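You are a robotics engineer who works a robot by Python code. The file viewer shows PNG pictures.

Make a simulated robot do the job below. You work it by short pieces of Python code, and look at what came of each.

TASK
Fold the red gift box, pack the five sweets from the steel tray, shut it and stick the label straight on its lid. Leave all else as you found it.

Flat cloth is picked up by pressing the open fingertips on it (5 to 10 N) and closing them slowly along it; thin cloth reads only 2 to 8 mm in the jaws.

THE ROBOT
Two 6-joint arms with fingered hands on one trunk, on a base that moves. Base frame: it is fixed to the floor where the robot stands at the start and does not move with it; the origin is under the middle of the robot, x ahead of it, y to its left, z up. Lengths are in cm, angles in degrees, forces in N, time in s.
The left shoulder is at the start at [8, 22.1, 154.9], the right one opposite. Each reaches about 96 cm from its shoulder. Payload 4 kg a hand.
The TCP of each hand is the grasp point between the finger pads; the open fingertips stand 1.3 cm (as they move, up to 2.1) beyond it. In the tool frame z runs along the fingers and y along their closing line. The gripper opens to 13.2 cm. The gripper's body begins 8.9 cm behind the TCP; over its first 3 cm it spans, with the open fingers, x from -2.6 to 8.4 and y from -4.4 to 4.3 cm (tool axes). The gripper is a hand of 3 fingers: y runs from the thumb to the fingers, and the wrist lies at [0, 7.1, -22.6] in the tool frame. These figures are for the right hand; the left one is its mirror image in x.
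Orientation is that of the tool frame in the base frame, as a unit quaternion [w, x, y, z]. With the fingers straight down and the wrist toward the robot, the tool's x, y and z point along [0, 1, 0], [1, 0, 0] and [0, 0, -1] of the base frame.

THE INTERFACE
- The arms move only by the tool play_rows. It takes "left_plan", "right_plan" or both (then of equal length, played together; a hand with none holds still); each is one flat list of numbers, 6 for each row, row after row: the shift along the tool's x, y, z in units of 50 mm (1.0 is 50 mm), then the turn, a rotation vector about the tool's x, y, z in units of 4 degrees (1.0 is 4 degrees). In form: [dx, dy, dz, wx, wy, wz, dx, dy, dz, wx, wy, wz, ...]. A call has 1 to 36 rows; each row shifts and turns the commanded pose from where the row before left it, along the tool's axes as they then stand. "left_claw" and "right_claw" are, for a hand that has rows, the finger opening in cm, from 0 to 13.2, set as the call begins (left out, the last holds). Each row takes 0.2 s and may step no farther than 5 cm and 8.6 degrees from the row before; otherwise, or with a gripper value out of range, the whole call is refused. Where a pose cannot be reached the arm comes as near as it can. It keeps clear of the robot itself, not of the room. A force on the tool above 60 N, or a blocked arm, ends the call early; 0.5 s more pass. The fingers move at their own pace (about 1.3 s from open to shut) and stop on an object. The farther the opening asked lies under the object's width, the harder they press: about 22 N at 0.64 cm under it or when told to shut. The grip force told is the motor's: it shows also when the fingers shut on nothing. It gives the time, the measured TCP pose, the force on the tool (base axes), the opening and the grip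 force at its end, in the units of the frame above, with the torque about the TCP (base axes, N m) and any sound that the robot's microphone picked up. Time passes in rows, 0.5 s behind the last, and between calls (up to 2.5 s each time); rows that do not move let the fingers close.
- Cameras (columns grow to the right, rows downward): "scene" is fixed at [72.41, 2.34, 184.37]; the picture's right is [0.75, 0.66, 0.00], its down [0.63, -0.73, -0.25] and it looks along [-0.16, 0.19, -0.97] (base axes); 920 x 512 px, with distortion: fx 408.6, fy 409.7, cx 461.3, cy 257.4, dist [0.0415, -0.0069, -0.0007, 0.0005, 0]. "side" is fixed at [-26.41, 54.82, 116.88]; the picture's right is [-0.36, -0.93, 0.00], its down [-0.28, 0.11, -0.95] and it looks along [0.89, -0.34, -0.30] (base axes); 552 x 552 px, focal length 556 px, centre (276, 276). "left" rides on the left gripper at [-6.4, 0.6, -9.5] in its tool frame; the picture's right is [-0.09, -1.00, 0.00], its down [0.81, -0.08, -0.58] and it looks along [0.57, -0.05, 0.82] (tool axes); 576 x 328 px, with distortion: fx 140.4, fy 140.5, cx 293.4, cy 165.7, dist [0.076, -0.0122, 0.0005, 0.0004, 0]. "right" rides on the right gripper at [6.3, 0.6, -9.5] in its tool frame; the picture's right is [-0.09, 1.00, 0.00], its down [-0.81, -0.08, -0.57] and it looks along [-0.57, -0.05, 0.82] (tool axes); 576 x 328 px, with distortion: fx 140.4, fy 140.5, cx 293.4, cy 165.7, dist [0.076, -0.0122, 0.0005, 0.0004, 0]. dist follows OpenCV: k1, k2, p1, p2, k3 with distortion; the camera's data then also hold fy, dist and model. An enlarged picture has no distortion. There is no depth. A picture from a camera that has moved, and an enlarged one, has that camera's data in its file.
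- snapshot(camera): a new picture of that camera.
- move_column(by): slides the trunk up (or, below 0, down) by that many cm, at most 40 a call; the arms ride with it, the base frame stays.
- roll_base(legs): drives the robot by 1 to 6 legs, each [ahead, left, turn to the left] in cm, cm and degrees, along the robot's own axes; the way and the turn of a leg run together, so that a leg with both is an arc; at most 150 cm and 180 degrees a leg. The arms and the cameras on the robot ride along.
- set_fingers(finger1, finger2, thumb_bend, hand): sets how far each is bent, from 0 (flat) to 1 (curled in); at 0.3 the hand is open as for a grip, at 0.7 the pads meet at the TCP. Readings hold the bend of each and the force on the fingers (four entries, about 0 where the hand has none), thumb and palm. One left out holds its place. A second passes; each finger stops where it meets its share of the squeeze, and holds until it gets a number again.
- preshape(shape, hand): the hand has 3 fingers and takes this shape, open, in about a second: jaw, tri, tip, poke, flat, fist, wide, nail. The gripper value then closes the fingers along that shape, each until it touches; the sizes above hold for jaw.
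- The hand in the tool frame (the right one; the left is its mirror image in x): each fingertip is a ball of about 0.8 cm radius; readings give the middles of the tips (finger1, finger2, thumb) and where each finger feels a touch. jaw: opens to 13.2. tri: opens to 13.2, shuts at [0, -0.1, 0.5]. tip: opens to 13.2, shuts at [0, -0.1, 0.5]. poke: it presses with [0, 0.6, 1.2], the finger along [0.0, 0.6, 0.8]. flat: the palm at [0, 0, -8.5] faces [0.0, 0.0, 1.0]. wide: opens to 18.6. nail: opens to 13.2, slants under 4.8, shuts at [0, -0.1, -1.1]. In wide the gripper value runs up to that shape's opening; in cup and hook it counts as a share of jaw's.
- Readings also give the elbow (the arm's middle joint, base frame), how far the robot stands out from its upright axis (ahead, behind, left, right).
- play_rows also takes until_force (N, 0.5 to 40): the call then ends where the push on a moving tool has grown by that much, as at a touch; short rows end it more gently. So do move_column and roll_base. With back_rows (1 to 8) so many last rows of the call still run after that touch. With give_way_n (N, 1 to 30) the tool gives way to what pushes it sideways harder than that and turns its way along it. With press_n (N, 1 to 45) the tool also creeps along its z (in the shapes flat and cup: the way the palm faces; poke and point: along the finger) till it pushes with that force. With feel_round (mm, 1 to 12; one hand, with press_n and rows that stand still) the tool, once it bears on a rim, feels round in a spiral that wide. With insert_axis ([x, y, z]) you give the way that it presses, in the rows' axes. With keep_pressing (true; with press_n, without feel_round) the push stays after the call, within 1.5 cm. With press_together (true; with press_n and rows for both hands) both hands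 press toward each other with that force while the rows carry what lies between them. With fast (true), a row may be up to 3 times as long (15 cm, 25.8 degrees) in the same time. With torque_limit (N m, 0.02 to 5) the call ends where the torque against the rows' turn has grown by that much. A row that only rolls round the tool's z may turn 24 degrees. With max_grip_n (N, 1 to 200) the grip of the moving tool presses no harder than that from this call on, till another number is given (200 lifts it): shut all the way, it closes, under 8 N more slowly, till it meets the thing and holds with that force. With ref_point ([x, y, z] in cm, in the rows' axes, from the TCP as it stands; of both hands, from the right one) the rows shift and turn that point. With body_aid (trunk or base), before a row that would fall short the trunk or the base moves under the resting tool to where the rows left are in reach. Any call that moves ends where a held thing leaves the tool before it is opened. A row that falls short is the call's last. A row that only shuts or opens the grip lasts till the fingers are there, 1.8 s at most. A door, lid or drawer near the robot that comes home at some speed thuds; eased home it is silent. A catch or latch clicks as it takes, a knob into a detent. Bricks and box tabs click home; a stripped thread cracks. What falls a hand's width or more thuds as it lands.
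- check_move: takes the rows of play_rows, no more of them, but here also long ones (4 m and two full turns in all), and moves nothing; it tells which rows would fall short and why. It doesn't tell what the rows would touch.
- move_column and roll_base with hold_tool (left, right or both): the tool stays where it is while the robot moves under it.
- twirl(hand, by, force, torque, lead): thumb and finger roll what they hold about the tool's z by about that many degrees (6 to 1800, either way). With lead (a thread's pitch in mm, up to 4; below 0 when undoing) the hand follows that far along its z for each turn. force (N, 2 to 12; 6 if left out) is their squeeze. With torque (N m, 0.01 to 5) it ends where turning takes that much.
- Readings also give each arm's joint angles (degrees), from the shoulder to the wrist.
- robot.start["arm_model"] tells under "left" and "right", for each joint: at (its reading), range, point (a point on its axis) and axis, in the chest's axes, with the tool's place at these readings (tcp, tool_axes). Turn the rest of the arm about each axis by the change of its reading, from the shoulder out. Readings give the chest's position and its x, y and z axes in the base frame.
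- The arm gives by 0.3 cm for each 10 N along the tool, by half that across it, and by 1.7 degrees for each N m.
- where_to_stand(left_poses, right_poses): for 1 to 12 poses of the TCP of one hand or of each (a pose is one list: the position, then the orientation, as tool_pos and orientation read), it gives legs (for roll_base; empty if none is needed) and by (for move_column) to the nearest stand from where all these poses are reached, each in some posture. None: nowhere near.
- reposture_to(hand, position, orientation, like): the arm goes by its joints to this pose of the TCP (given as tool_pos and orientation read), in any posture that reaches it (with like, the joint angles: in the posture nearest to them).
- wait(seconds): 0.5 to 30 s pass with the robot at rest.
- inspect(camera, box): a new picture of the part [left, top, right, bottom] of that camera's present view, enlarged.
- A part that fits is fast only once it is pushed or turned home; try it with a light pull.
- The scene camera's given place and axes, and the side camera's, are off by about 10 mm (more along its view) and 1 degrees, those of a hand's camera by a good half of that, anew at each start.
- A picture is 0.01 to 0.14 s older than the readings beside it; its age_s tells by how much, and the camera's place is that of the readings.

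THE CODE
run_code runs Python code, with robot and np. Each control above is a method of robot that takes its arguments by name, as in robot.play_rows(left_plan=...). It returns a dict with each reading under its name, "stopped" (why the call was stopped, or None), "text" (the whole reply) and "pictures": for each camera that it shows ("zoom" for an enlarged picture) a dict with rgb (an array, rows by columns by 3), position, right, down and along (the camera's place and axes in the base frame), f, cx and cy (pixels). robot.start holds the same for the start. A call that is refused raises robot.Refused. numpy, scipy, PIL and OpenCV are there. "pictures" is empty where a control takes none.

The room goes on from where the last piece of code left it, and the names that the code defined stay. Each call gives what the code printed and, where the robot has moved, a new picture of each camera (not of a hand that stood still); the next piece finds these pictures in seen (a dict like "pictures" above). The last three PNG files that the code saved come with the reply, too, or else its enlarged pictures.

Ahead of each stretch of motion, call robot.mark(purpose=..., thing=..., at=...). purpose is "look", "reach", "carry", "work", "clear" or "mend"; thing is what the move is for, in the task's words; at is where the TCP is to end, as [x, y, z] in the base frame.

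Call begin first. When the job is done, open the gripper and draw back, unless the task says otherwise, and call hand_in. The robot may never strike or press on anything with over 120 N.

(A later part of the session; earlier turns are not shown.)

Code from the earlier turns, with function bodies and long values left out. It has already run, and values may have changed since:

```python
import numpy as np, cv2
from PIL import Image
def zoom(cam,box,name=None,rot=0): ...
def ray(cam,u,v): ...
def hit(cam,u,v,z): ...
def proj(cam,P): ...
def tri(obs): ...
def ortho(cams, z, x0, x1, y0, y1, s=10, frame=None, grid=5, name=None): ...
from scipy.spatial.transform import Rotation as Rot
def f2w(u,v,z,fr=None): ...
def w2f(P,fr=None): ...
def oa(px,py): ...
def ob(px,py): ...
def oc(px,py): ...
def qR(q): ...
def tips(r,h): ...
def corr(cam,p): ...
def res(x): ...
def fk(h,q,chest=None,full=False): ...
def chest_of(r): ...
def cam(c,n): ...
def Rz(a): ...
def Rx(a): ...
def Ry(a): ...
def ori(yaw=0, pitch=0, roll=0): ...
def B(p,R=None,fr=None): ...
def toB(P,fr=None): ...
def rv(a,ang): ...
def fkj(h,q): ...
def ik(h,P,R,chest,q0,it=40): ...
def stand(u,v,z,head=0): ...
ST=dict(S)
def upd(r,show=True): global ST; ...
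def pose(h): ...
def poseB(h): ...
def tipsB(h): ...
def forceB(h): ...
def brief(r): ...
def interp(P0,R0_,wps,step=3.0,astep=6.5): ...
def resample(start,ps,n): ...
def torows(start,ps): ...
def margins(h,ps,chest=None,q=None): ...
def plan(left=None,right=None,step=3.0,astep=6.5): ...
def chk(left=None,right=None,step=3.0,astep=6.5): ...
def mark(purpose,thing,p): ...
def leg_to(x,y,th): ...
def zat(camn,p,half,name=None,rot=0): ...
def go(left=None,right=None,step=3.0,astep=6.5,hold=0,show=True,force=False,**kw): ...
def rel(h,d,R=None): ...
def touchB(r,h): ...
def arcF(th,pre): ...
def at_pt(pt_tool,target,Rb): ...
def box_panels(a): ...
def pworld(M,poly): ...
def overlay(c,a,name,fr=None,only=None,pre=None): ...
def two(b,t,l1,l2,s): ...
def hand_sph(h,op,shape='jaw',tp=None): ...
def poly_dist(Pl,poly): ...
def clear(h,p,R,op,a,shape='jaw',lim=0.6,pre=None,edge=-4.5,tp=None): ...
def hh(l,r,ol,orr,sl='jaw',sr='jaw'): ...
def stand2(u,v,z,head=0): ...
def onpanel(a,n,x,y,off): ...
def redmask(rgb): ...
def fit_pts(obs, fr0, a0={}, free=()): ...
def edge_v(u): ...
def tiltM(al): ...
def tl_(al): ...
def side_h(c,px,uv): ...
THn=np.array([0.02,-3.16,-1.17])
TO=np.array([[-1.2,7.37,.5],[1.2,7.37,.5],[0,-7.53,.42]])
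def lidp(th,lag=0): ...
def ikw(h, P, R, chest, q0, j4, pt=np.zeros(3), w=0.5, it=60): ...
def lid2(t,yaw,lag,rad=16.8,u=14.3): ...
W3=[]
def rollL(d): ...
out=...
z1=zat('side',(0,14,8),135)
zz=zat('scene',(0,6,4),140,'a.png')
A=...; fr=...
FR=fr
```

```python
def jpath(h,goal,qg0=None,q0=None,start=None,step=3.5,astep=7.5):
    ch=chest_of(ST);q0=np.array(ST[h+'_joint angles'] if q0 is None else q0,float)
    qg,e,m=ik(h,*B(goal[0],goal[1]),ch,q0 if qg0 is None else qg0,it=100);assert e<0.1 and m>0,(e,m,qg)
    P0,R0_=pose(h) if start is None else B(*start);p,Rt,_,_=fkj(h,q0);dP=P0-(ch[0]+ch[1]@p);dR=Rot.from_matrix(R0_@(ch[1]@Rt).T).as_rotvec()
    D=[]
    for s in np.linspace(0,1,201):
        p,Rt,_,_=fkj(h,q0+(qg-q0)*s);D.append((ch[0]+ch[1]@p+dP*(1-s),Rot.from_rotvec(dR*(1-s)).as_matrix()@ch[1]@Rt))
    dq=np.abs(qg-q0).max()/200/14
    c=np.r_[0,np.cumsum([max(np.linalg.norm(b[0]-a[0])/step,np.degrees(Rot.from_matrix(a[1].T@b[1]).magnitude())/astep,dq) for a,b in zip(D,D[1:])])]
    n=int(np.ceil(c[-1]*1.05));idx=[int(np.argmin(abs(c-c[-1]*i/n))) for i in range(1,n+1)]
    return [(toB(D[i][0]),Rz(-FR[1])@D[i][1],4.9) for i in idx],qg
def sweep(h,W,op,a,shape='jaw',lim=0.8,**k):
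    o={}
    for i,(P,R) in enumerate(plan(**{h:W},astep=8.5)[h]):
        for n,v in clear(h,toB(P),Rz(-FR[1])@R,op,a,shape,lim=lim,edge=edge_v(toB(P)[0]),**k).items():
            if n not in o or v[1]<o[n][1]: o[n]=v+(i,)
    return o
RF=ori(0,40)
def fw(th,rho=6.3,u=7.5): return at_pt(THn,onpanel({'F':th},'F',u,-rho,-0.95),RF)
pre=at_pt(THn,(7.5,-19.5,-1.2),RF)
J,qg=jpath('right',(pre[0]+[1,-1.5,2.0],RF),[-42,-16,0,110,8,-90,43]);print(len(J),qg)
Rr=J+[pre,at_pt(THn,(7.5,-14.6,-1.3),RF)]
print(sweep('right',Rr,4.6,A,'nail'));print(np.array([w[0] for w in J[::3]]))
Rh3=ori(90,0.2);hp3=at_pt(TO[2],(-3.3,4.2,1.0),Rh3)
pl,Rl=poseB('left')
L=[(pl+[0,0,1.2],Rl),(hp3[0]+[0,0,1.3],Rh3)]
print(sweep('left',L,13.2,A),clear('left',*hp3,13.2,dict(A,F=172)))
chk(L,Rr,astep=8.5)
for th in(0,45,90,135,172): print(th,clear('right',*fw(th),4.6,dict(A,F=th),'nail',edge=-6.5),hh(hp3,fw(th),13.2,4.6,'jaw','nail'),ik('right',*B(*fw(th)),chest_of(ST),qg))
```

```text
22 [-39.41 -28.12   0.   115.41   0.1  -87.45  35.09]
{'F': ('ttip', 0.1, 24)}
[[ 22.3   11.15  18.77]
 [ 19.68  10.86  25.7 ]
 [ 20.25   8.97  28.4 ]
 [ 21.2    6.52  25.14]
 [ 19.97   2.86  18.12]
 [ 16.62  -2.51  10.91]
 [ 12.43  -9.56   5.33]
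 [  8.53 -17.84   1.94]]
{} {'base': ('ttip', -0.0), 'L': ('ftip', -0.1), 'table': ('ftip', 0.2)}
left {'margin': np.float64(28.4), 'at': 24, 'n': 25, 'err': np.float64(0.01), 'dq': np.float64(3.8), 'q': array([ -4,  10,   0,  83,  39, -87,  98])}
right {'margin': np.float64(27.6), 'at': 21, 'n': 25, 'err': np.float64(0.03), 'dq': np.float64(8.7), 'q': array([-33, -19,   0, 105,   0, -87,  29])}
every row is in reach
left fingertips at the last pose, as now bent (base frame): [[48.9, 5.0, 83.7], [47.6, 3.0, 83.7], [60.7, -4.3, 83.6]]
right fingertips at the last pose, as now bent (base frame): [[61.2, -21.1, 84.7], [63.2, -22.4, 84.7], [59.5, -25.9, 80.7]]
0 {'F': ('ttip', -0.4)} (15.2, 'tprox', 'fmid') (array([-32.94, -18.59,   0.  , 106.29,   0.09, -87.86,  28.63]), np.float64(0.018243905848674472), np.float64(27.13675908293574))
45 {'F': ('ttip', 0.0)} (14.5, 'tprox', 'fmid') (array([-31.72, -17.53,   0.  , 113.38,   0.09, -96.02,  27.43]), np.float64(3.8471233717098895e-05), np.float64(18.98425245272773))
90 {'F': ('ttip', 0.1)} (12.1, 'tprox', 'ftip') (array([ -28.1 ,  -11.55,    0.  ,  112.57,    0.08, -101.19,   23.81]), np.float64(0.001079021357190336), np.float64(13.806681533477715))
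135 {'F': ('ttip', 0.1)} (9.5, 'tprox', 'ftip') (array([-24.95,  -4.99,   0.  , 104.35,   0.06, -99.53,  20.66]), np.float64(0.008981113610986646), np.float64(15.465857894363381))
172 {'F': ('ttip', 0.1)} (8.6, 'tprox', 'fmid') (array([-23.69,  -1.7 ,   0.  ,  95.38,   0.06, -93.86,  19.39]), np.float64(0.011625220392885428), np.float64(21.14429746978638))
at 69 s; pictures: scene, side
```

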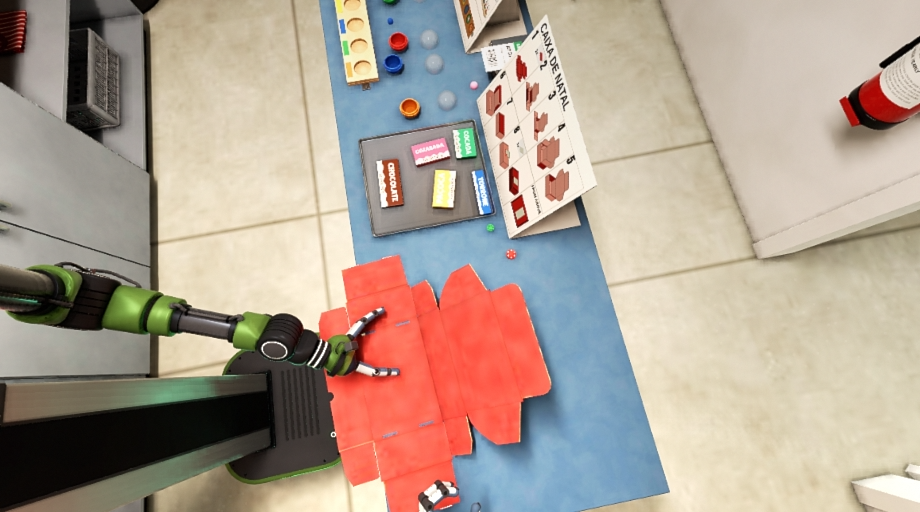

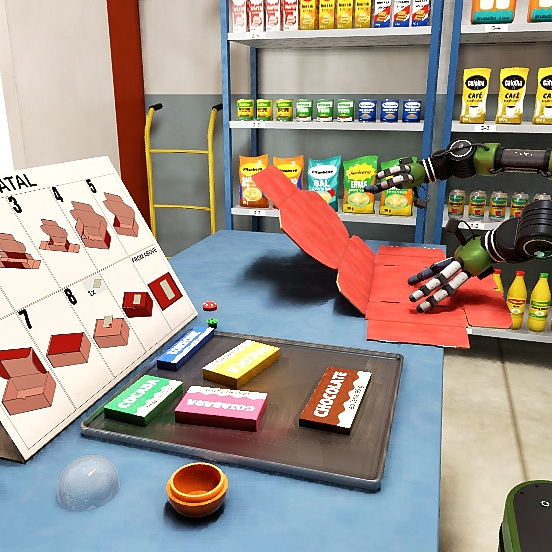

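```python
def wpath(h,goal,via=(),qg0=None,q0=None,start=None,step=3.5,astep=7.5,ease=lambda s:s):
    # wrist joints blend in joint space, the TCP follows a smooth line through via
    ch=chest_of(ST);q0=np.array(ST[h+'_joint angles'] if q0 is None else q0,float)
    qg,e,m=ik(h,*B(goal[0],goal[1]),ch,q0 if qg0 is None else qg0,it=100);assert e<0.1 and m>0,(e,m,qg)
    P0,R0_=pose(h) if start is None else B(*start);p,Rt,_,_=fkj(h,q0);dR=Rot.from_matrix(R0_@(ch[1]@Rt).T).as_rotvec()
    pts=np.array([P0]+[B(v) for v in via]+[B(goal[0])]);t=np.r_[0,np.cumsum(np.linalg.norm(np.diff(pts,axis=0),axis=1))];t/=t[-1]
    from scipy.interpolate import PchipInterpolator
    f=PchipInterpolator(t,pts);D=[];Q=[];q=q0.copy()
    for s in np.linspace(0,1,121):
        q[4:]=(q0+(qg-q0)*ease(s))[4:];P=ch[1].T@(f(s)-ch[0])
        for k in range(20):
            p,Rt,J,_=fkj(h,q);e=P-p
            if np.linalg.norm(e)<0.01: break
            q[[0,1,3]]+=np.clip(np.degrees(np.linalg.solve(J[:3,:3].T@J[:3,:3]+0.5*np.eye(3),J[:3,:3].T@e)),-8,8)
        D.append((ch[0]+ch[1]@p,Rot.from_rotvec(dR*(1-s)).as_matrix()@ch[1]@Rt));Q.append(q.copy())
    c=np.r_[0,np.cumsum([max(np.linalg.norm(b[0]-a[0])/step,np.degrees(Rot.from_matrix(a[1].T@b[1]).magnitude())/astep,np.abs(qb-qa).max()/14) for a,b,qa,qb in zip(D,D[1:],Q,Q[1:])])]
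    n=int(np.ceil(c[-1]*1.05));idx=[int(np.argmin(abs(c-c[-1]*i/n))) for i in range(1,n+1)]
    W=[(toB(D[i][0]),Rz(-FR[1])@D[i][1],4.9) for i in idx];W[-1]=(np.array(goal[0],float),goal[1],4.9)
    return W,qg
J,qg=wpath('right',(pre[0]+[0.5,-1.0,1.5],RF),via=[(19,0,15),(11,-13,7)],qg0=[-42,-16,0,110,8,-90,43])
Rr=J+[pre,at_pt(THn,(7.5,-14.6,-1.4),RF)]
print(len(J),sweep('right',Rr,4.6,A,'nail'))
ps=plan(L,Rr,astep=8.5);print(margins('right',ps['right']),min(hh((toB(a[0]),Rz(-FR[1])@a[1]),(toB(b[0]),Rz(-FR[1])@b[1]),13.2,4.6,'jaw','nail') for a,b in zip(ps['left'],ps['right'])))
mark('reach','red gift box: front wall',Rr[-1][0])
r=go(L,Rr,astep=8.5)
r=go(left=[(hp3[0]-[0,0,0.6],Rh3,0.25)],until_force=12)
print(tipsB('left'),tipsB('right'))
z1=zat('side',(0,-6,4),90);overlay(z1,A,'b.png')
```

```text
17 {'F': ('ttip', 0.2, 19)}
{'margin': np.float64(27.9), 'at': 16, 'n': 20, 'err': np.float64(0.02), 'dq': np.float64(17.6), 'q': array([-33, -18,   0, 105,   0, -87,  29])} (15.2, 'palm', 'fmid')
left {'margin': np.float64(28.4), 'at': 19, 'n': 20, 'err': np.float64(0.01), 'dq': np.float64(4.7), 'q': array([ -4,  10,   0,  83,  39, -87,  98])}
right {'margin': np.float64(27.9), 'at': 16, 'n': 20, 'err': np.float64(0.02), 'dq': np.float64(17.6), 'q': array([-33, -18,   0, 105,   0, -87,  29])}
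Traceback (most recent call last):
  File "code48", line 26, in <module>
    r=go(L,Rr,astep=8.5)
  File "code17", line 10, in go
    raise RuntimeError('not moved: '+t)
RuntimeError: not moved: right hand would fall short: row 5 (row 5: the arm can't take that pose from this posture; short by 1.7 cm and 5.0 degrees; another posture of the arm reaches the last pose; with body_aid the robot looks for a place from which the rows are in reach)
left fingertips at the last pose, as now bent (base frame): [[48.9, 5.0, 83.7], [47.6, 3.0, 83.7], [60.7, -4.2, 83.6]]
right fingertips at the last pose, as now bent (base frame): [[61.2, -21.1, 84.6], [63.2, -22.4, 84.6], [59.5, -25.9, 80.6]]
at 69 s; pictures: scene, side
```

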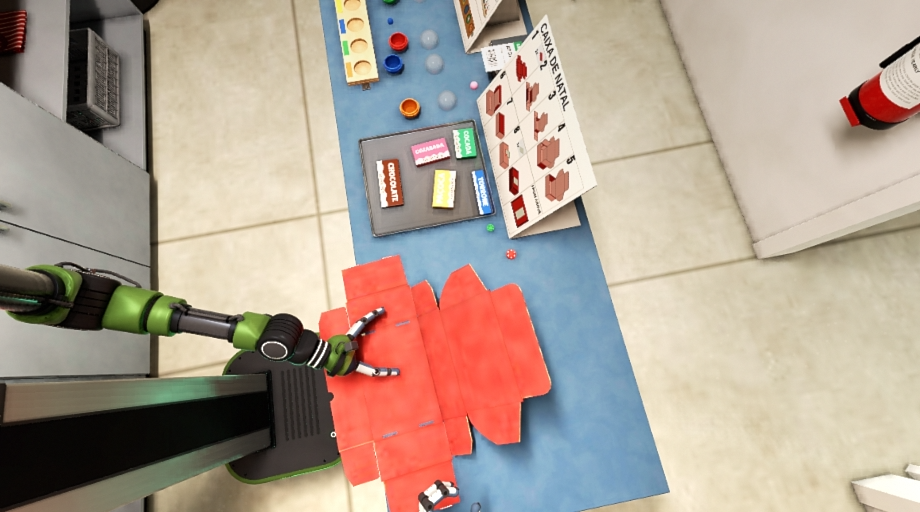

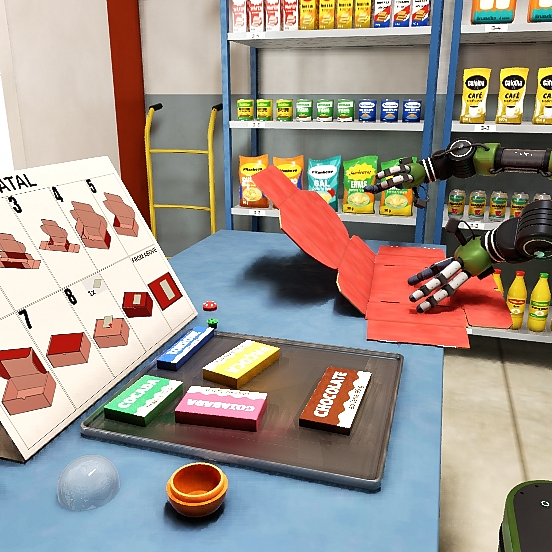

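```python
def ok(left=None,right=None,step=3.0,astep=8.5):
    ps=plan(left,right,step,astep);n=len(next(iter(ps.values())))
    if n>36: ps={h:resample(pose(h),p,36) for h,p in ps.items()}
    t=robot.check_move(**{h+'_plan':torows(pose(h),p) for h,p in ps.items()})['text']
    return 'every row is in reach' in t,t.split('\n')[0][:200]
for a_ in(7.2,6.8,6.4,6.0,5.5):
    J,qg=wpath('right',(pre[0]+[0.5,-1.0,1.5],RF),via=[(19,0,15),(11,-13,7)],qg0=[-42,-16,0,110,8,-90,43],astep=a_)
    Rr=J+[pre,at_pt(THn,(7.5,-14.6,-1.4),RF)];g=ok(L,Rr);print(a_,len(J),g)
    if g[0]: break
assert g[0]
mark('reach','red gift box: front wall',Rr[-1][0])
r=go(L,Rr,astep=8.5)
assert np.linalg.norm(poseB('right')[0]-Rr[-1][0])<1
r=go(left=[(hp3[0]-[0,0,0.6],Rh3,0.25)],until_force=12)
print(tipsB('left'),tipsB('right'))
z1=zat('side',(0,-6,4),90);overlay(z1,A,'b.png')
```

```text
7.2 18 (False, "right hand would fall short: row 5, 6, 7, 8, 9, 10, 11, 12, 13, 14, 15, 16, 17, 18, 19, 20, 21 (row 5: the arm can't take that pose from this posture; short by 1.1 cm and 3.0 degrees; another posture ")
6.8 19 (True, 'every row is in reach')
t 74.6 stopped: None
  left tcp [-10.92   4.15   1.93] F [ 0.28 -0.06  0.2 ] open 13.15 grip 0.1 ff [0.0, 0.1, 0.0, 0.0, 0.0, 0.0] q [ -4   9   0  83  39 -87  98]
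  right tcp [  7.5  -11.41  -0.28] F [-0.78  0.09  0.8 ] open 4.65 grip 0.1 ff [0.0, 0.1, 0.0, 0.0, 0.1, 0.0] q [-34 -19   0 106   0 -87  30]
    left joints allow a turn about the tool's z of : [50.0, -60.0]
    right joints allow a turn about the tool's z of : [120.0, -220.0]
t 76.2 stopped: None
  left tcp [-10.9    4.23   1.45] F [-1.01 -2.1  10.8 ] open 13.17 grip 0.0 ff [2.6, 2.7, 0.1, 0.1, 5.8, 0.1] q [ -4   9   0  82  40 -85  96]
  right tcp [  7.49 -11.35  -0.33] F [ 0.08 -0.31 -0.7 ] open 4.65 grip 0.1 ff [0.1, 0.0, 0.1, 0.0, 0.0, 0.0] q [-34 -19   0 106   0 -87  30]
    left_touch : [[-1.12, 7.55, 1.13], [1.23, 7.49, 1.1], [0.02, -7.52, 1.07]]
    left joints allow a turn about the tool's z of : [60.0, -60.0]
[[-18.37   5.4    0.94]
 [-18.36   3.12   0.94]
 [ -3.43   4.21   1.03]] [[  6.26  -9.68   2.46]
 [  8.69  -9.69   2.47]
 [  7.53 -14.64  -1.49]]
at 76 s; pictures: scene, right, left, side, b.png
```

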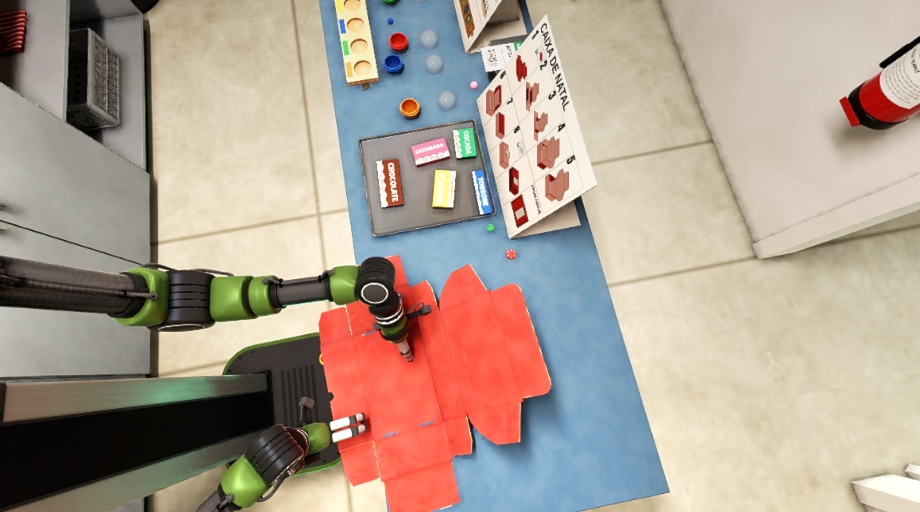

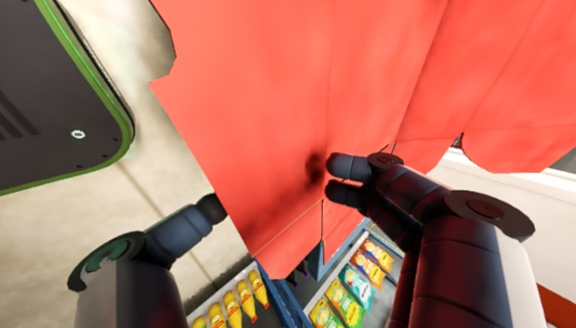

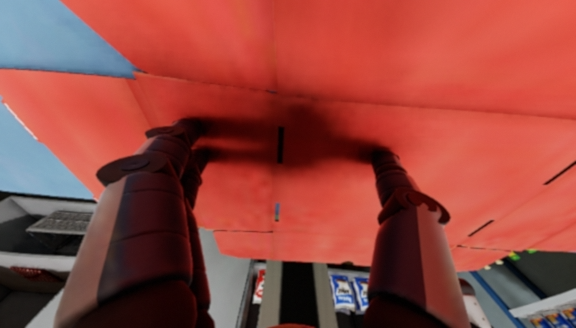

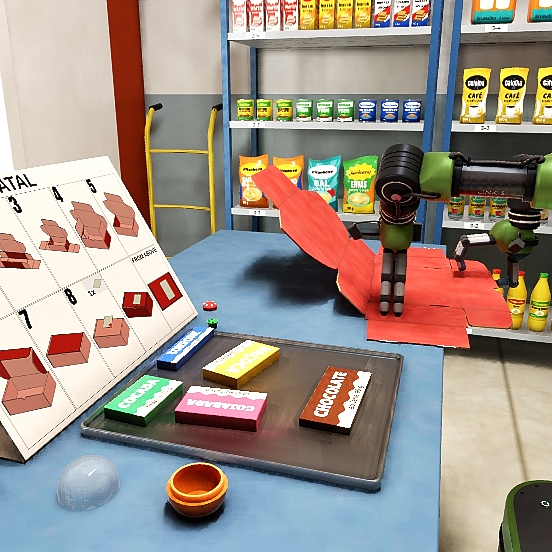

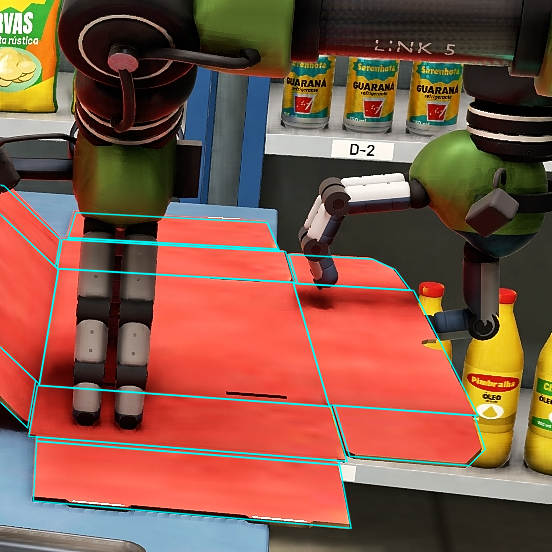

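```python
mark('work','red gift box: fold the front wall',fw(172)[0])
W=[fw(t) for t in range(5,141,9)]
pl,Rl=poseB('left')
r=go(left=[(pl-[0,0,0.2],Rl)]*len(W),right=W,hold=2)
print(touchB(r,'right'),Rz(-FR[1])@r['right_mean force'])
z1=zat('side',(0,-6,4),90);overlay(z1,dict(A,F=140),'a.png')
```

```text
t 80.5 stopped: None
  left tcp [-10.86   4.45   1.43] F [-0.05  1.53 13.5 ] open 13.16 grip 0.0 ff [0.8, 6.3, 0.0, 0.0, 6.5, 0.0] q [ -4   9   0  82  39 -84  97]
  right tcp [ 7.49 -0.75  6.5 ] F [-0.54 -2.27  2.6 ] open 4.65 grip 0.1 ff [0.0, 0.1, 0.0, 0.1, 3.5, 0.0] q [ -25   -5    0  104    0 -100   20]
    left_mean force : [1.88, 0.5, 13.78]
    left_touch : [[-1.04, 7.36, 1.17], [1.25, 7.5, 1.22], [0.14, -7.67, 1.13]]
    right_mean force : [-1.41, -1.36, 3.45]
    right_touch : [None, None, [0.47, -3.28, -0.08]]
    left joints allow a turn about the tool's z of : [60.0, -60.0]
    right joints allow a turn about the tool's z of : [140.0, -200.0]
[None, None, array([ 7.02, -3.32,  4.46])] [-0.43 -1.91  3.45]
at 80 s; pictures: scene, right, side, a.png
```

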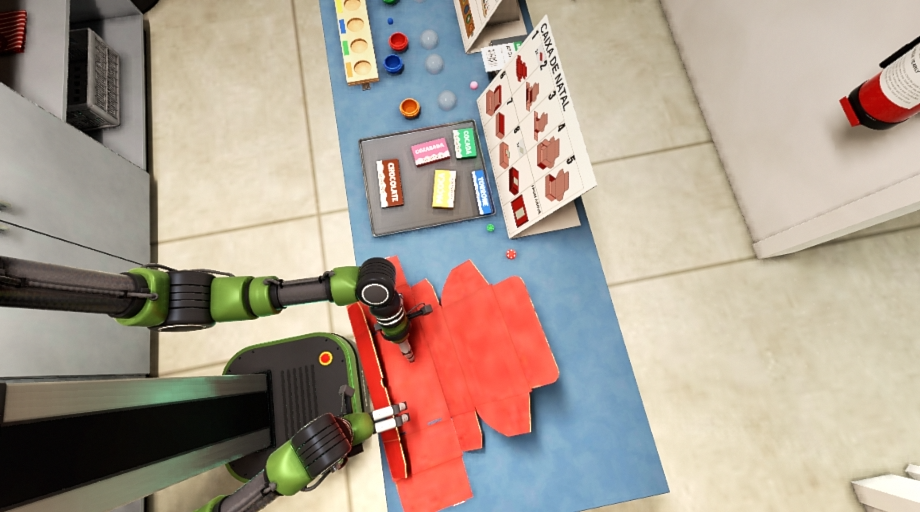

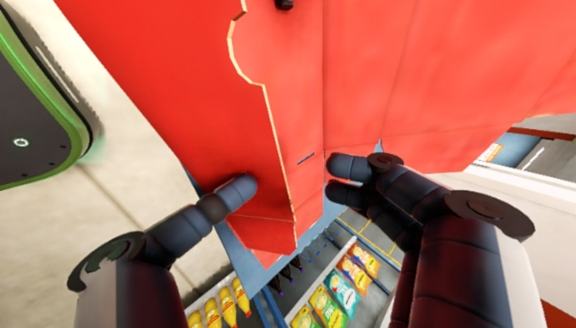

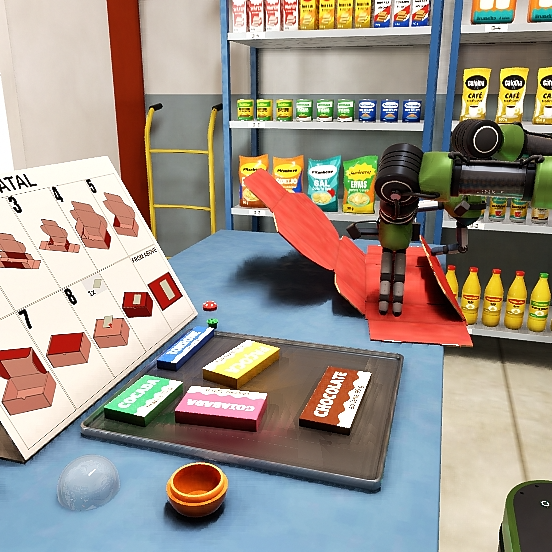

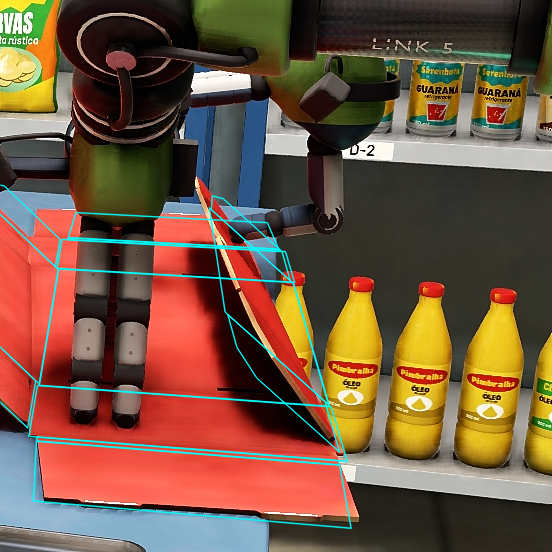

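```python
zz=zat('scene',(0,8,4),140,'a.png');z1=zat('side',(0,6,4),135,'b.png')
```

```text
at 80 s; pictures: a.png, b.png
```

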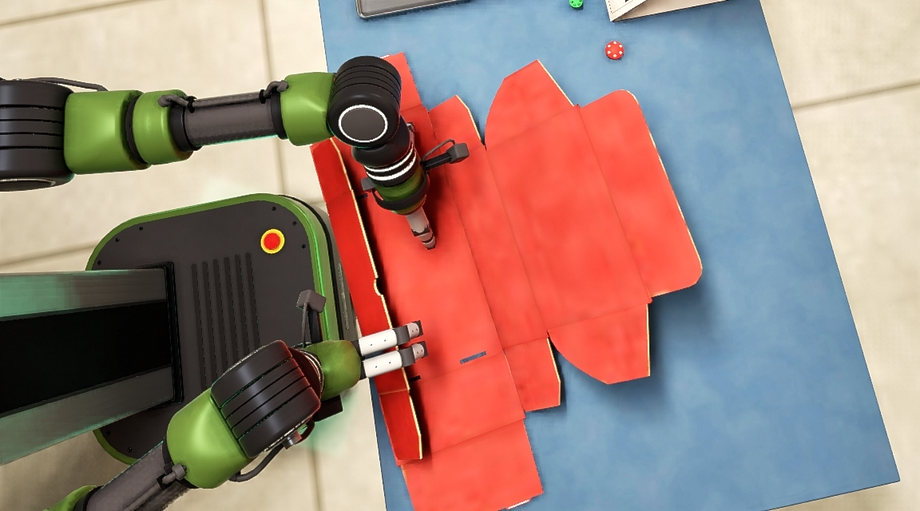

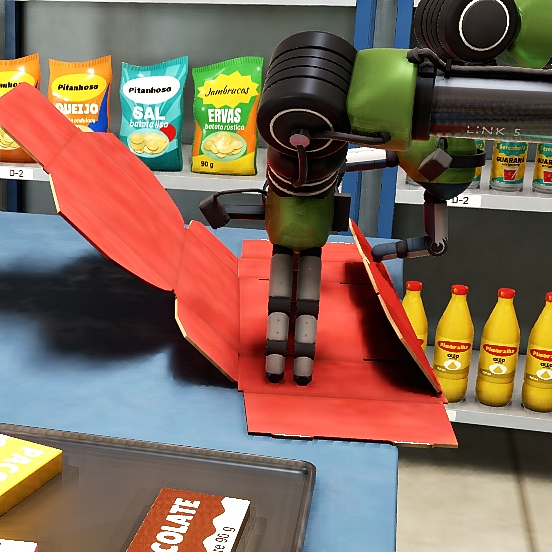

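```python
fr,A=fit_pts([(zz,('base',12,4.35),(473,357.5)),(zz,('iL',-8.05,7.6),(403,52)),(zz,('iR',8.05,7.6),(542,493)),(zz,('dL',-7.2,12.85),(538,60)),(zz,('dR',7.2,12.85),(649,375)),(zz,('BL',-7.75,6.3),(457,95)),(zz,('BR',7.75,6.3),(560,405)),(zz,('lid',-11.6,16.05),(578,106)),(zz,('lid',11.6,16.05),(652,301)),(zz,('R',8.25,-8.35),(398,464)),(zz,('F',1,-8.1),(382,293)),(zz,('F',-1,-8.1),(378,277)),
(z1,('dL',-7.2,12.85),(58,210)),(z1,('BL',-7.75,6.3),(184,334)),(z1,('iL',-8.05,7.6),(247,430)),(z1,('iL',-8.05,-7.6),(457,444)),(z1,('FR',7.75,-6.3),(358,228))],FR,{'B':42,'F':128},('B','lid','F'))
FR=fr;print([round(float(edge_v(u)),1) for u in(-29,-19,0,19,29)]);overlay(z1,A,'b.png');overlay(zz,A,'a.png')
print(tipsB('left'),tipsB('right'))
```

```text
fit [62.26 -8.67] -30.01 {'B': 41.9, 'F': 127.9, 'lid': 1.1} res 0.64
[-3.5, -4.9, -7.5, -10.1, -11.5]
[[-18.24   5.32   1.01]
 [-18.39   2.88   0.81]
 [ -3.34   3.42   0.98]] [[ 5.96 -0.76  9.31]
 [ 8.39 -0.89  9.29]
 [ 6.94 -5.77  5.34]]
at 80 s; pictures: b.png, a.png
```

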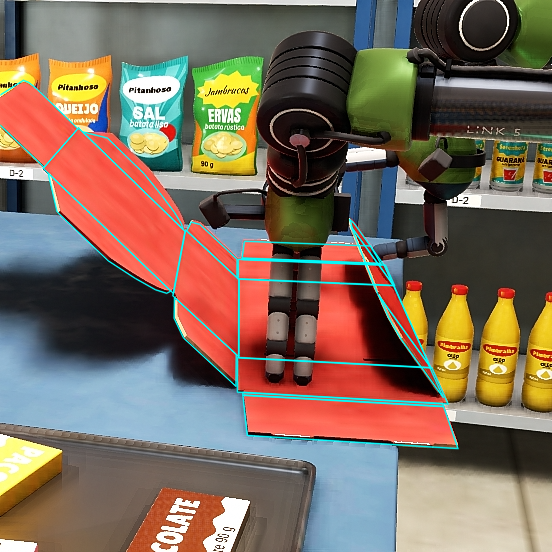

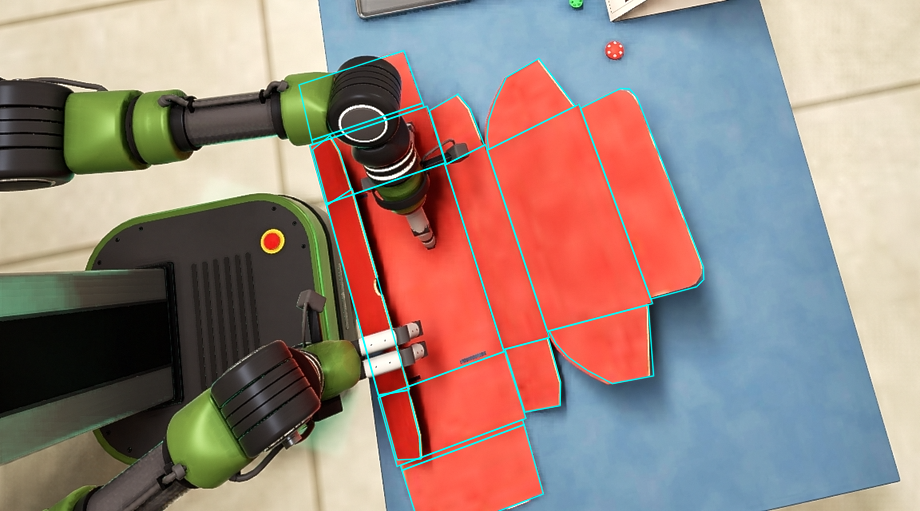

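```python
RF=poseB('right')[1]
W=[fw(t,6.0,7.0) for t in(136,144,152,160,167,172,174)]
r=go(right=W,hold=6)
print(touchB(r,'right'),Rz(-FR[1])@r['right_mean force'])
z1=zat('side',(0,-3,4),80);overlay(z1,dict(A,F=174),'a.png')
r=go(right=[fw(t,6.0,7.0) for t in(165,154,143,132,121,110)],hold=2)
print(touchB(r,'right'),Rz(-FR[1])@r['right_mean force'])
z1=zat('side',(0,-3,4),80);overlay(z1,dict(A,F=110),'b.png')
```

```text
t 83.8 stopped: None
  left tcp [-11.07   3.62   1.3 ] F [-3.04  2.86  9.5 ] open 13.07 grip 0.0 ff [2.2, 2.5, 0.0, 0.0, 4.7, 0.0] q [ -4   9   0  81  39 -84  96]
  right tcp [7.18 0.33 4.32] F [  6.4  -12.47  42.7 ] open 4.47 grip 0.1 ff [0.0, 0.0, 0.0, 0.0, 41.9, 0.1] q [-23   0   0  96   1 -97  18]
    left_mean force : [-0.5, 5.21, 9.53]
    left_touch : [[-1.08, 7.32, 1.19], [1.17, 7.41, 1.06], [0.0, -7.56, 1.1]]
    right_mean force : [-2.42, -16.01, 39.04]
    right_touch : [None, None, [0.48, -2.57, -0.68]]
    right joints allow a turn about the tool's z of : [140.0, -200.0]
[None, None, array([ 6.57, -2.06,  3.23])] [  5.91 -15.07  39.04]
t 86.1 stopped: None
  left tcp [-11.01   3.53   1.43] F [-1.8  -2.08 13.4 ] open 13.1 grip 0.1 ff [3.6, 3.2, 0.0, 0.0, 6.4, 0.0] q [ -4   9   0  82  39 -85  97]
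  right tcp [ 7.1  -3.72  5.47] F [ 0.44 -2.17 -0.2 ] open 4.56 grip 0.1 ff [0.1, 0.0, 0.0, 0.0, 1.5, 0.1] q [-26  -7   0 105   0 -97  22]
    left_mean force : [-2.75, -1.29, 13.16]
    left_touch : [[-1.05, 7.45, 1.14], [1.24, 7.42, 1.08], [-0.04, -7.51, 1.12]]
    right_mean force : [-0.65, -1.27, -0.68]
    right_touch : [None, None, [0.26, -2.65, -0.6]]
    right joints allow a turn about the tool's z of : [140.0, -200.0]
[None, None, array([ 6.71, -6.09,  4.19])] [ 0.07 -1.42 -0.68]
at 86 s; pictures: scene, right, side, a.png, b.png
```

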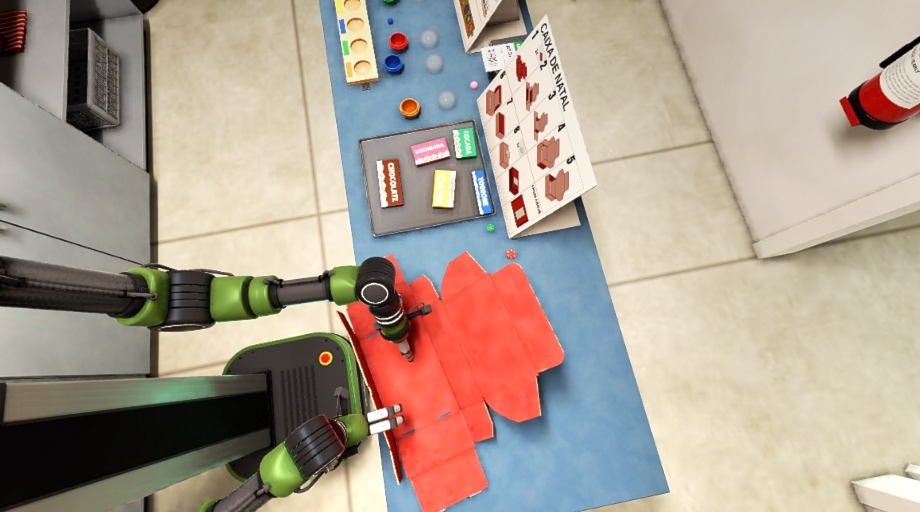

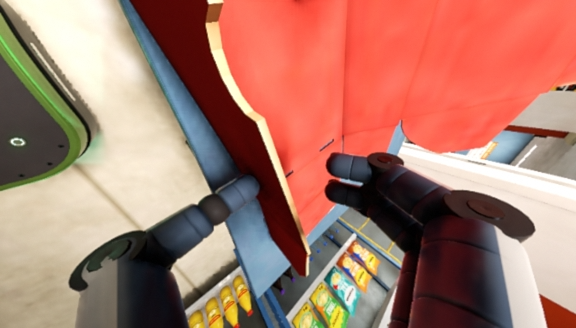

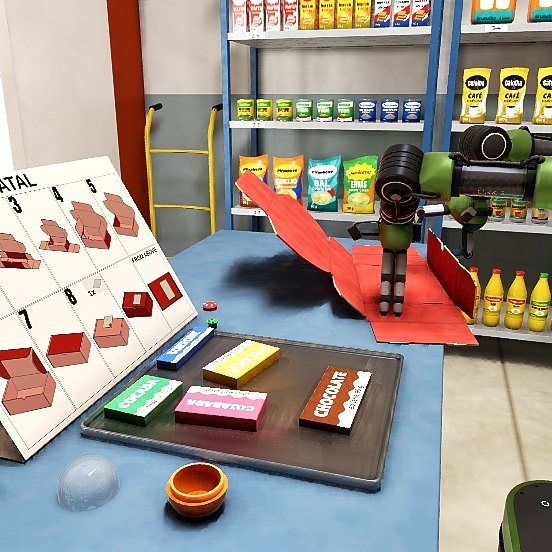

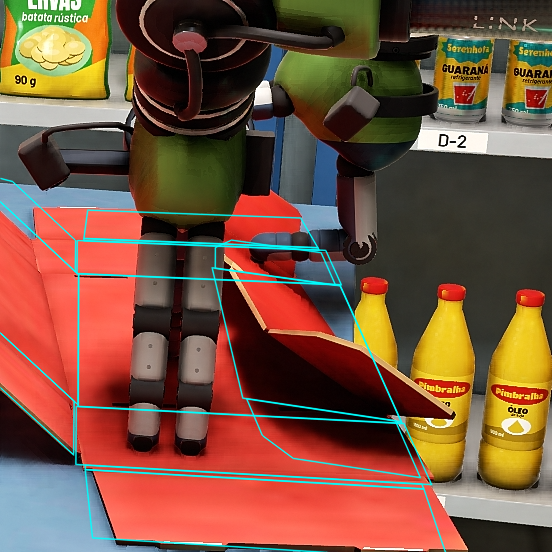

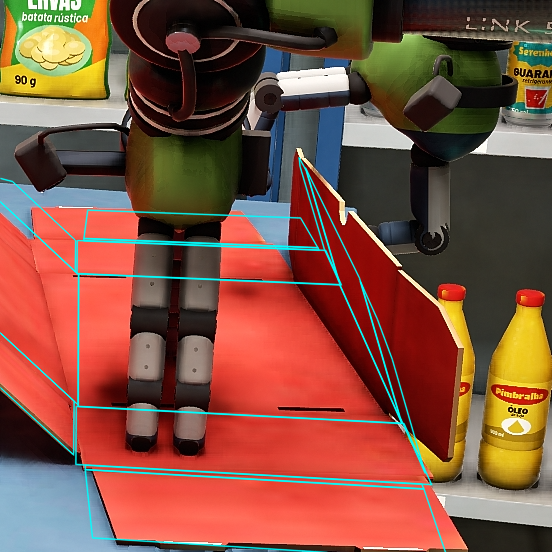

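```python
zz=zat('scene',(0,8,4),140,'a.png');z1=zat('side',(0,6,4),135,'b.png')
```

```text
at 86 s; pictures: a.png, b.png
```

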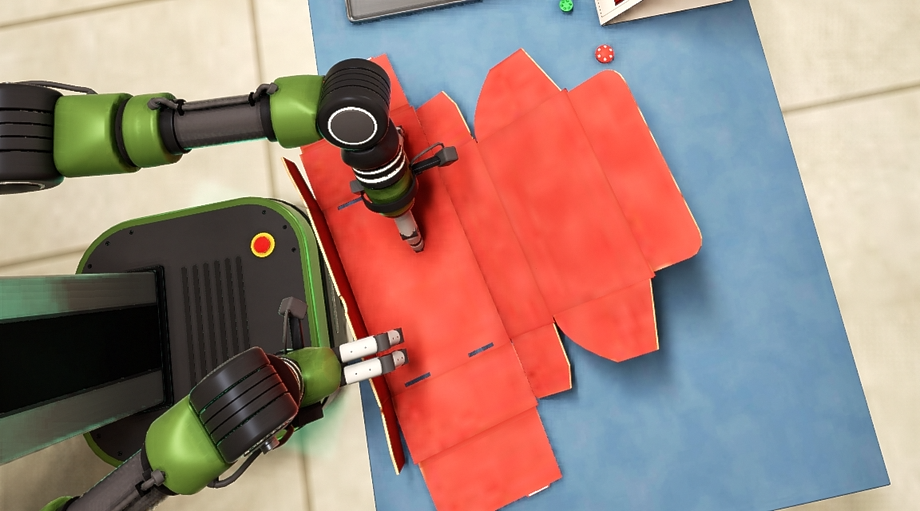

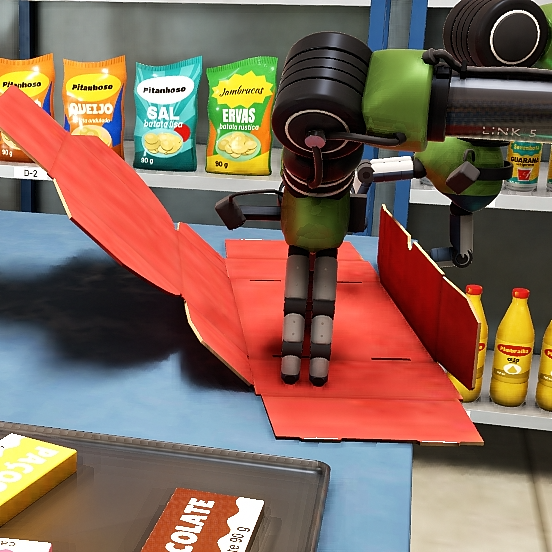

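```python
fr,A=fit_pts([(zz,('base',12,4.35),(481.5,349.5)),(zz,('base',12,-4.35),(417.5,380)),(zz,('base',-12,-4.35),(348.5,204)),(zz,('iL',-8.05,7.6),(386,53)),(zz,('iR',8.05,7.6),(562,477)),(zz,('dL',-7.2,12.85),(521,48)),(zz,('dR',7.2,12.85),(657,349)),(zz,('BL',-7.75,6.3),(442,91)),(zz,('BR',7.75,6.3),(570,388)),(zz,('lid',-11.6,16.05),(565,90)),(zz,('lid',11.6,16.05),(654,276)),(zz,('R',8.25,-8.35),(413,465)),
(z1,('dL',-7.2,12.85),(73,219)),(z1,('BL',-7.75,6.3),(201,341)),(z1,('iL',-8.05,7.6),(275,436)),(z1,('iL',-8.05,-7.6),(483,442)),(z1,('FR',5.2,-7.55),(384,205)),(z1,('F',-12.35,-8.1),(443,275)),(z1,('F',1,-8.1),(407,234)),(z1,('FL',-7.75,-6.3),(479,326))],FR,{'B':42,'F':90},('B','lid','F','FL'))
FR=fr;print([round(float(edge_v(u)),1) for u in(-29,-19,0,19,29)]);overlay(z1,A,'b.png')
print(tipsB('left'),tipsB('right'))
```

```text
fit [62.94 -7.34] -25.08 {'B': 42.1, 'F': 91.1, 'lid': 0.8, 'FL': -7.9} res 0.84
[-2.5, -4.8, -9.1, -13.4, -15.7]
[[-17.89   5.17   0.91]
 [-18.23   2.8    0.94]
 [ -3.3    1.93   0.97]] [[ 5.72 -4.03  8.3 ]
 [ 8.12 -4.38  8.3 ]
 [ 6.24 -9.03  4.39]]
at 86 s; pictures: b.png
```

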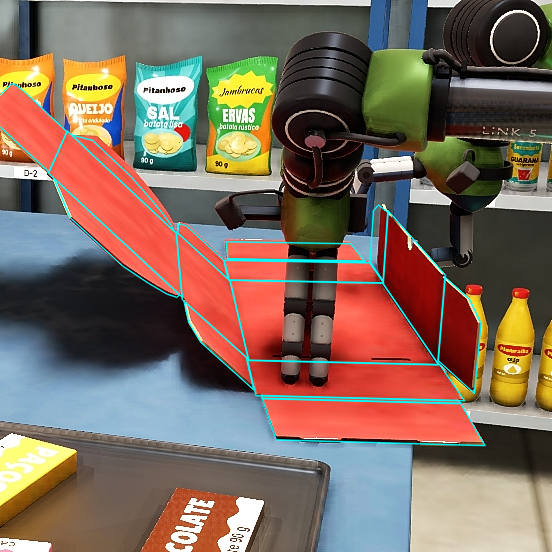

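```python
for s in(1,6):
    r=robot.wait(seconds=s);upd(r,show=False);print(r['time_s'],r['right_finger forces'],Rz(-FR[1])@np.array(r.get('right_mean force',r['right_force'])),r['left_finger forces'])
```

```text
87.1 [0.1, 0.0, 0.0, 0.0, 1.0, 0.0] [-0.02 -1.42 -0.43] [3.1, 4.1, 0.0, 0.0, 6.8, 0.1]
93.1 [0.0, 0.1, 0.0, 0.0, 1.3, 0.1] [-0.   -0.87  0.2 ] [2.3, 5.1, 0.0, 0.0, 6.9, 0.0]
at 93 s; pictures: scene, side
```

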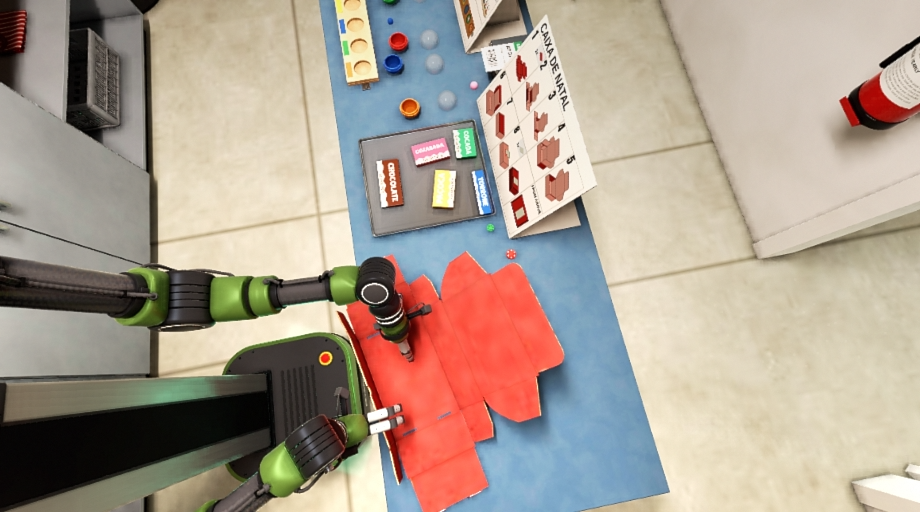

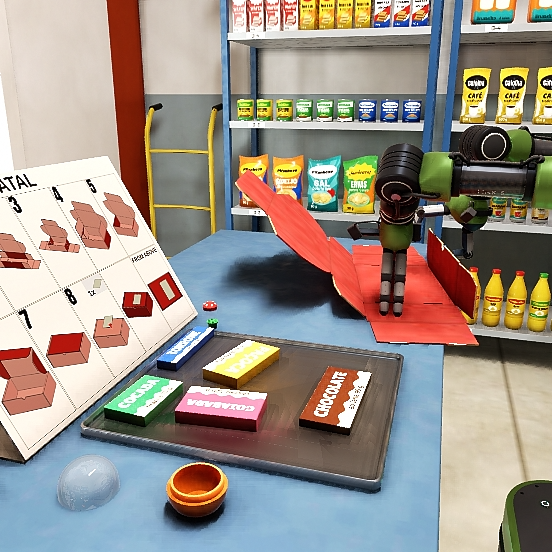

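```python
g=((7,-9.3,5.2),ori(0,18))
p,Rb=poseB('right');W=[(p+[0.2,-1.8,0],Rb),(0.5*(p+g[0])+[0,-0.8,0],ori(-2,29)),g]
print(sweep('right',W,4.6,dict(A,F=73),'nail'),margins('right',plan(right=W)['right']))
mark('reach','red gift box: front wall',g[0])
r=go(right=W,step=1.5,astep=5)
print(tipsB('right'))
z1=zat('side',(0,-6,4),80);overlay(z1,dict(A,F=73),'b.png')
```

```text
{'F': ('ttip', 0.2, 0)} {'margin': np.float64(-6.9), 'at': 5, 'n': 6, 'err': np.float64(0.0), 'dq': np.float64(5.8), 'q': array([ -21,    1,    0,   99,    4, -122,   10])}
right {'margin': np.float64(-6.9), 'at': 7, 'n': 8, 'err': np.float64(0.01), 'dq': np.float64(4.7), 'q': array([ -21,    1,    0,   99,    4, -122,   10])}
Traceback (most recent call last):
  File "code57", line 6, in <module>
    r=go(right=W,step=1.5,astep=5)
  File "code17", line 10, in go
    raise RuntimeError('not moved: '+t)
RuntimeError: not moved: right hand would fall short: row 7, 8 (row 7: joint 5 at its end (1 is at the shoulder); short by 0.3 cm and 3.0 degrees; the last pose is in reach with the trunk moved by 5.0 cm; with body_aid the robot looks for a place from which the rows are in reach)
right fingertips at the last pose, as now bent (base frame): [[65.5, -15.7, 89.1], [67.7, -16.8, 89.1], [64.0, -21.7, 87.2]]
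at 93 s; pictures: scene, side
```

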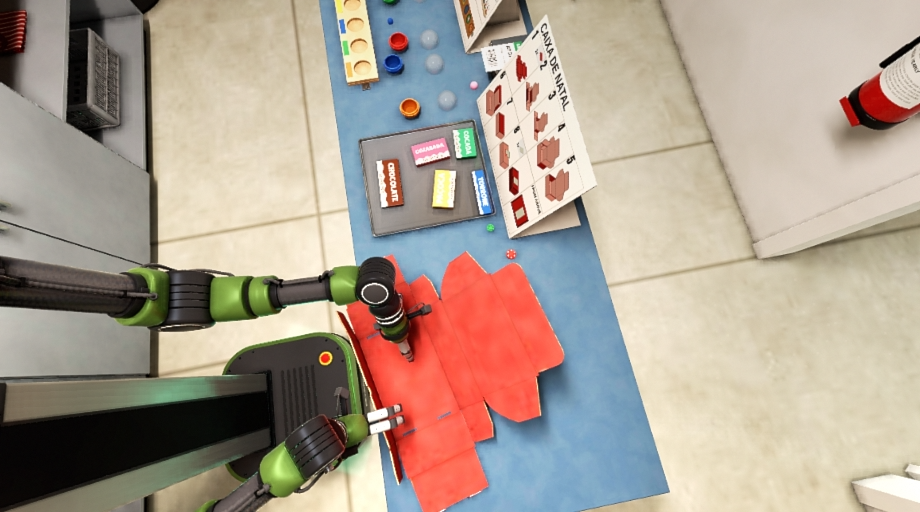

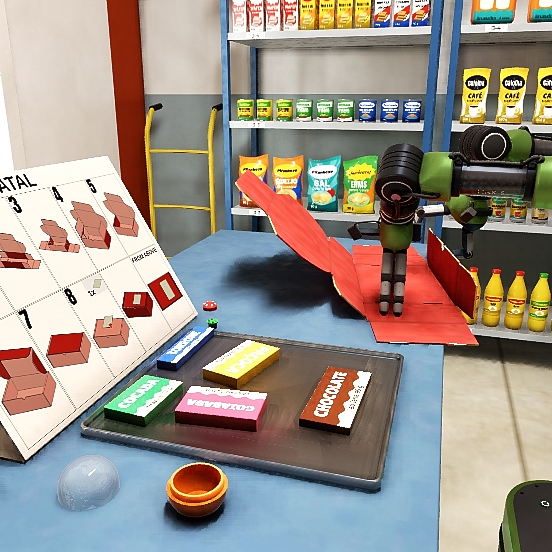

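```python
g=((7,-9.7,4.9),ori(0,28))
p,Rb=poseB('right');W=[(p+[0.2,-1.8,0],Rb),g]
print(sweep('right',W,4.6,dict(A,F=73),'nail'),margins('right',plan(right=W)['right']))
mark('reach','red gift box: front wall',g[0])
r=go(right=W,step=1.0,astep=4)
print(tipsB('right'))
z1=zat('side',(0,-6,4),80);overlay(z1,dict(A,F=73),'b.png')
```

```text
{'F': ('ttip', 0.2, 0)} {'margin': np.float64(3.6), 'at': 3, 'n': 4, 'err': np.float64(0.0), 'dq': np.float64(4.9), 'q': array([ -23,   -5,    0,  105,    2, -111,   11])}
t 95.6 stopped: None
  left tcp [-10.7    3.     1.43] F [-0.89 -1.63 14.2 ] open 13.09 grip 0.0 ff [3.4, 4.1, 0.0, 0.0, 6.7, 0.1] q [ -4   9   0  82  39 -85  97]
  right tcp [ 6.97 -9.43  4.74] F [ 0.08 -0.18  1.4 ] open 4.63 grip 0.0 ff [0.1, 0.0, 0.1, 0.1, 0.0, 0.1] q [ -23   -6    0  105    2 -111   11]
    left_touch : [[-1.12, 7.36, 1.05], [1.2, 7.47, 1.05], [0.04, -7.46, 1.16]]
    right joints allow a turn about the tool's z of : [150.0, -180.0]
[[  5.73  -7.22   7.13]
 [  8.16  -7.22   7.13]
 [  6.9  -12.89   4.33]]
at 96 s; pictures: scene, right, side, b.png
```

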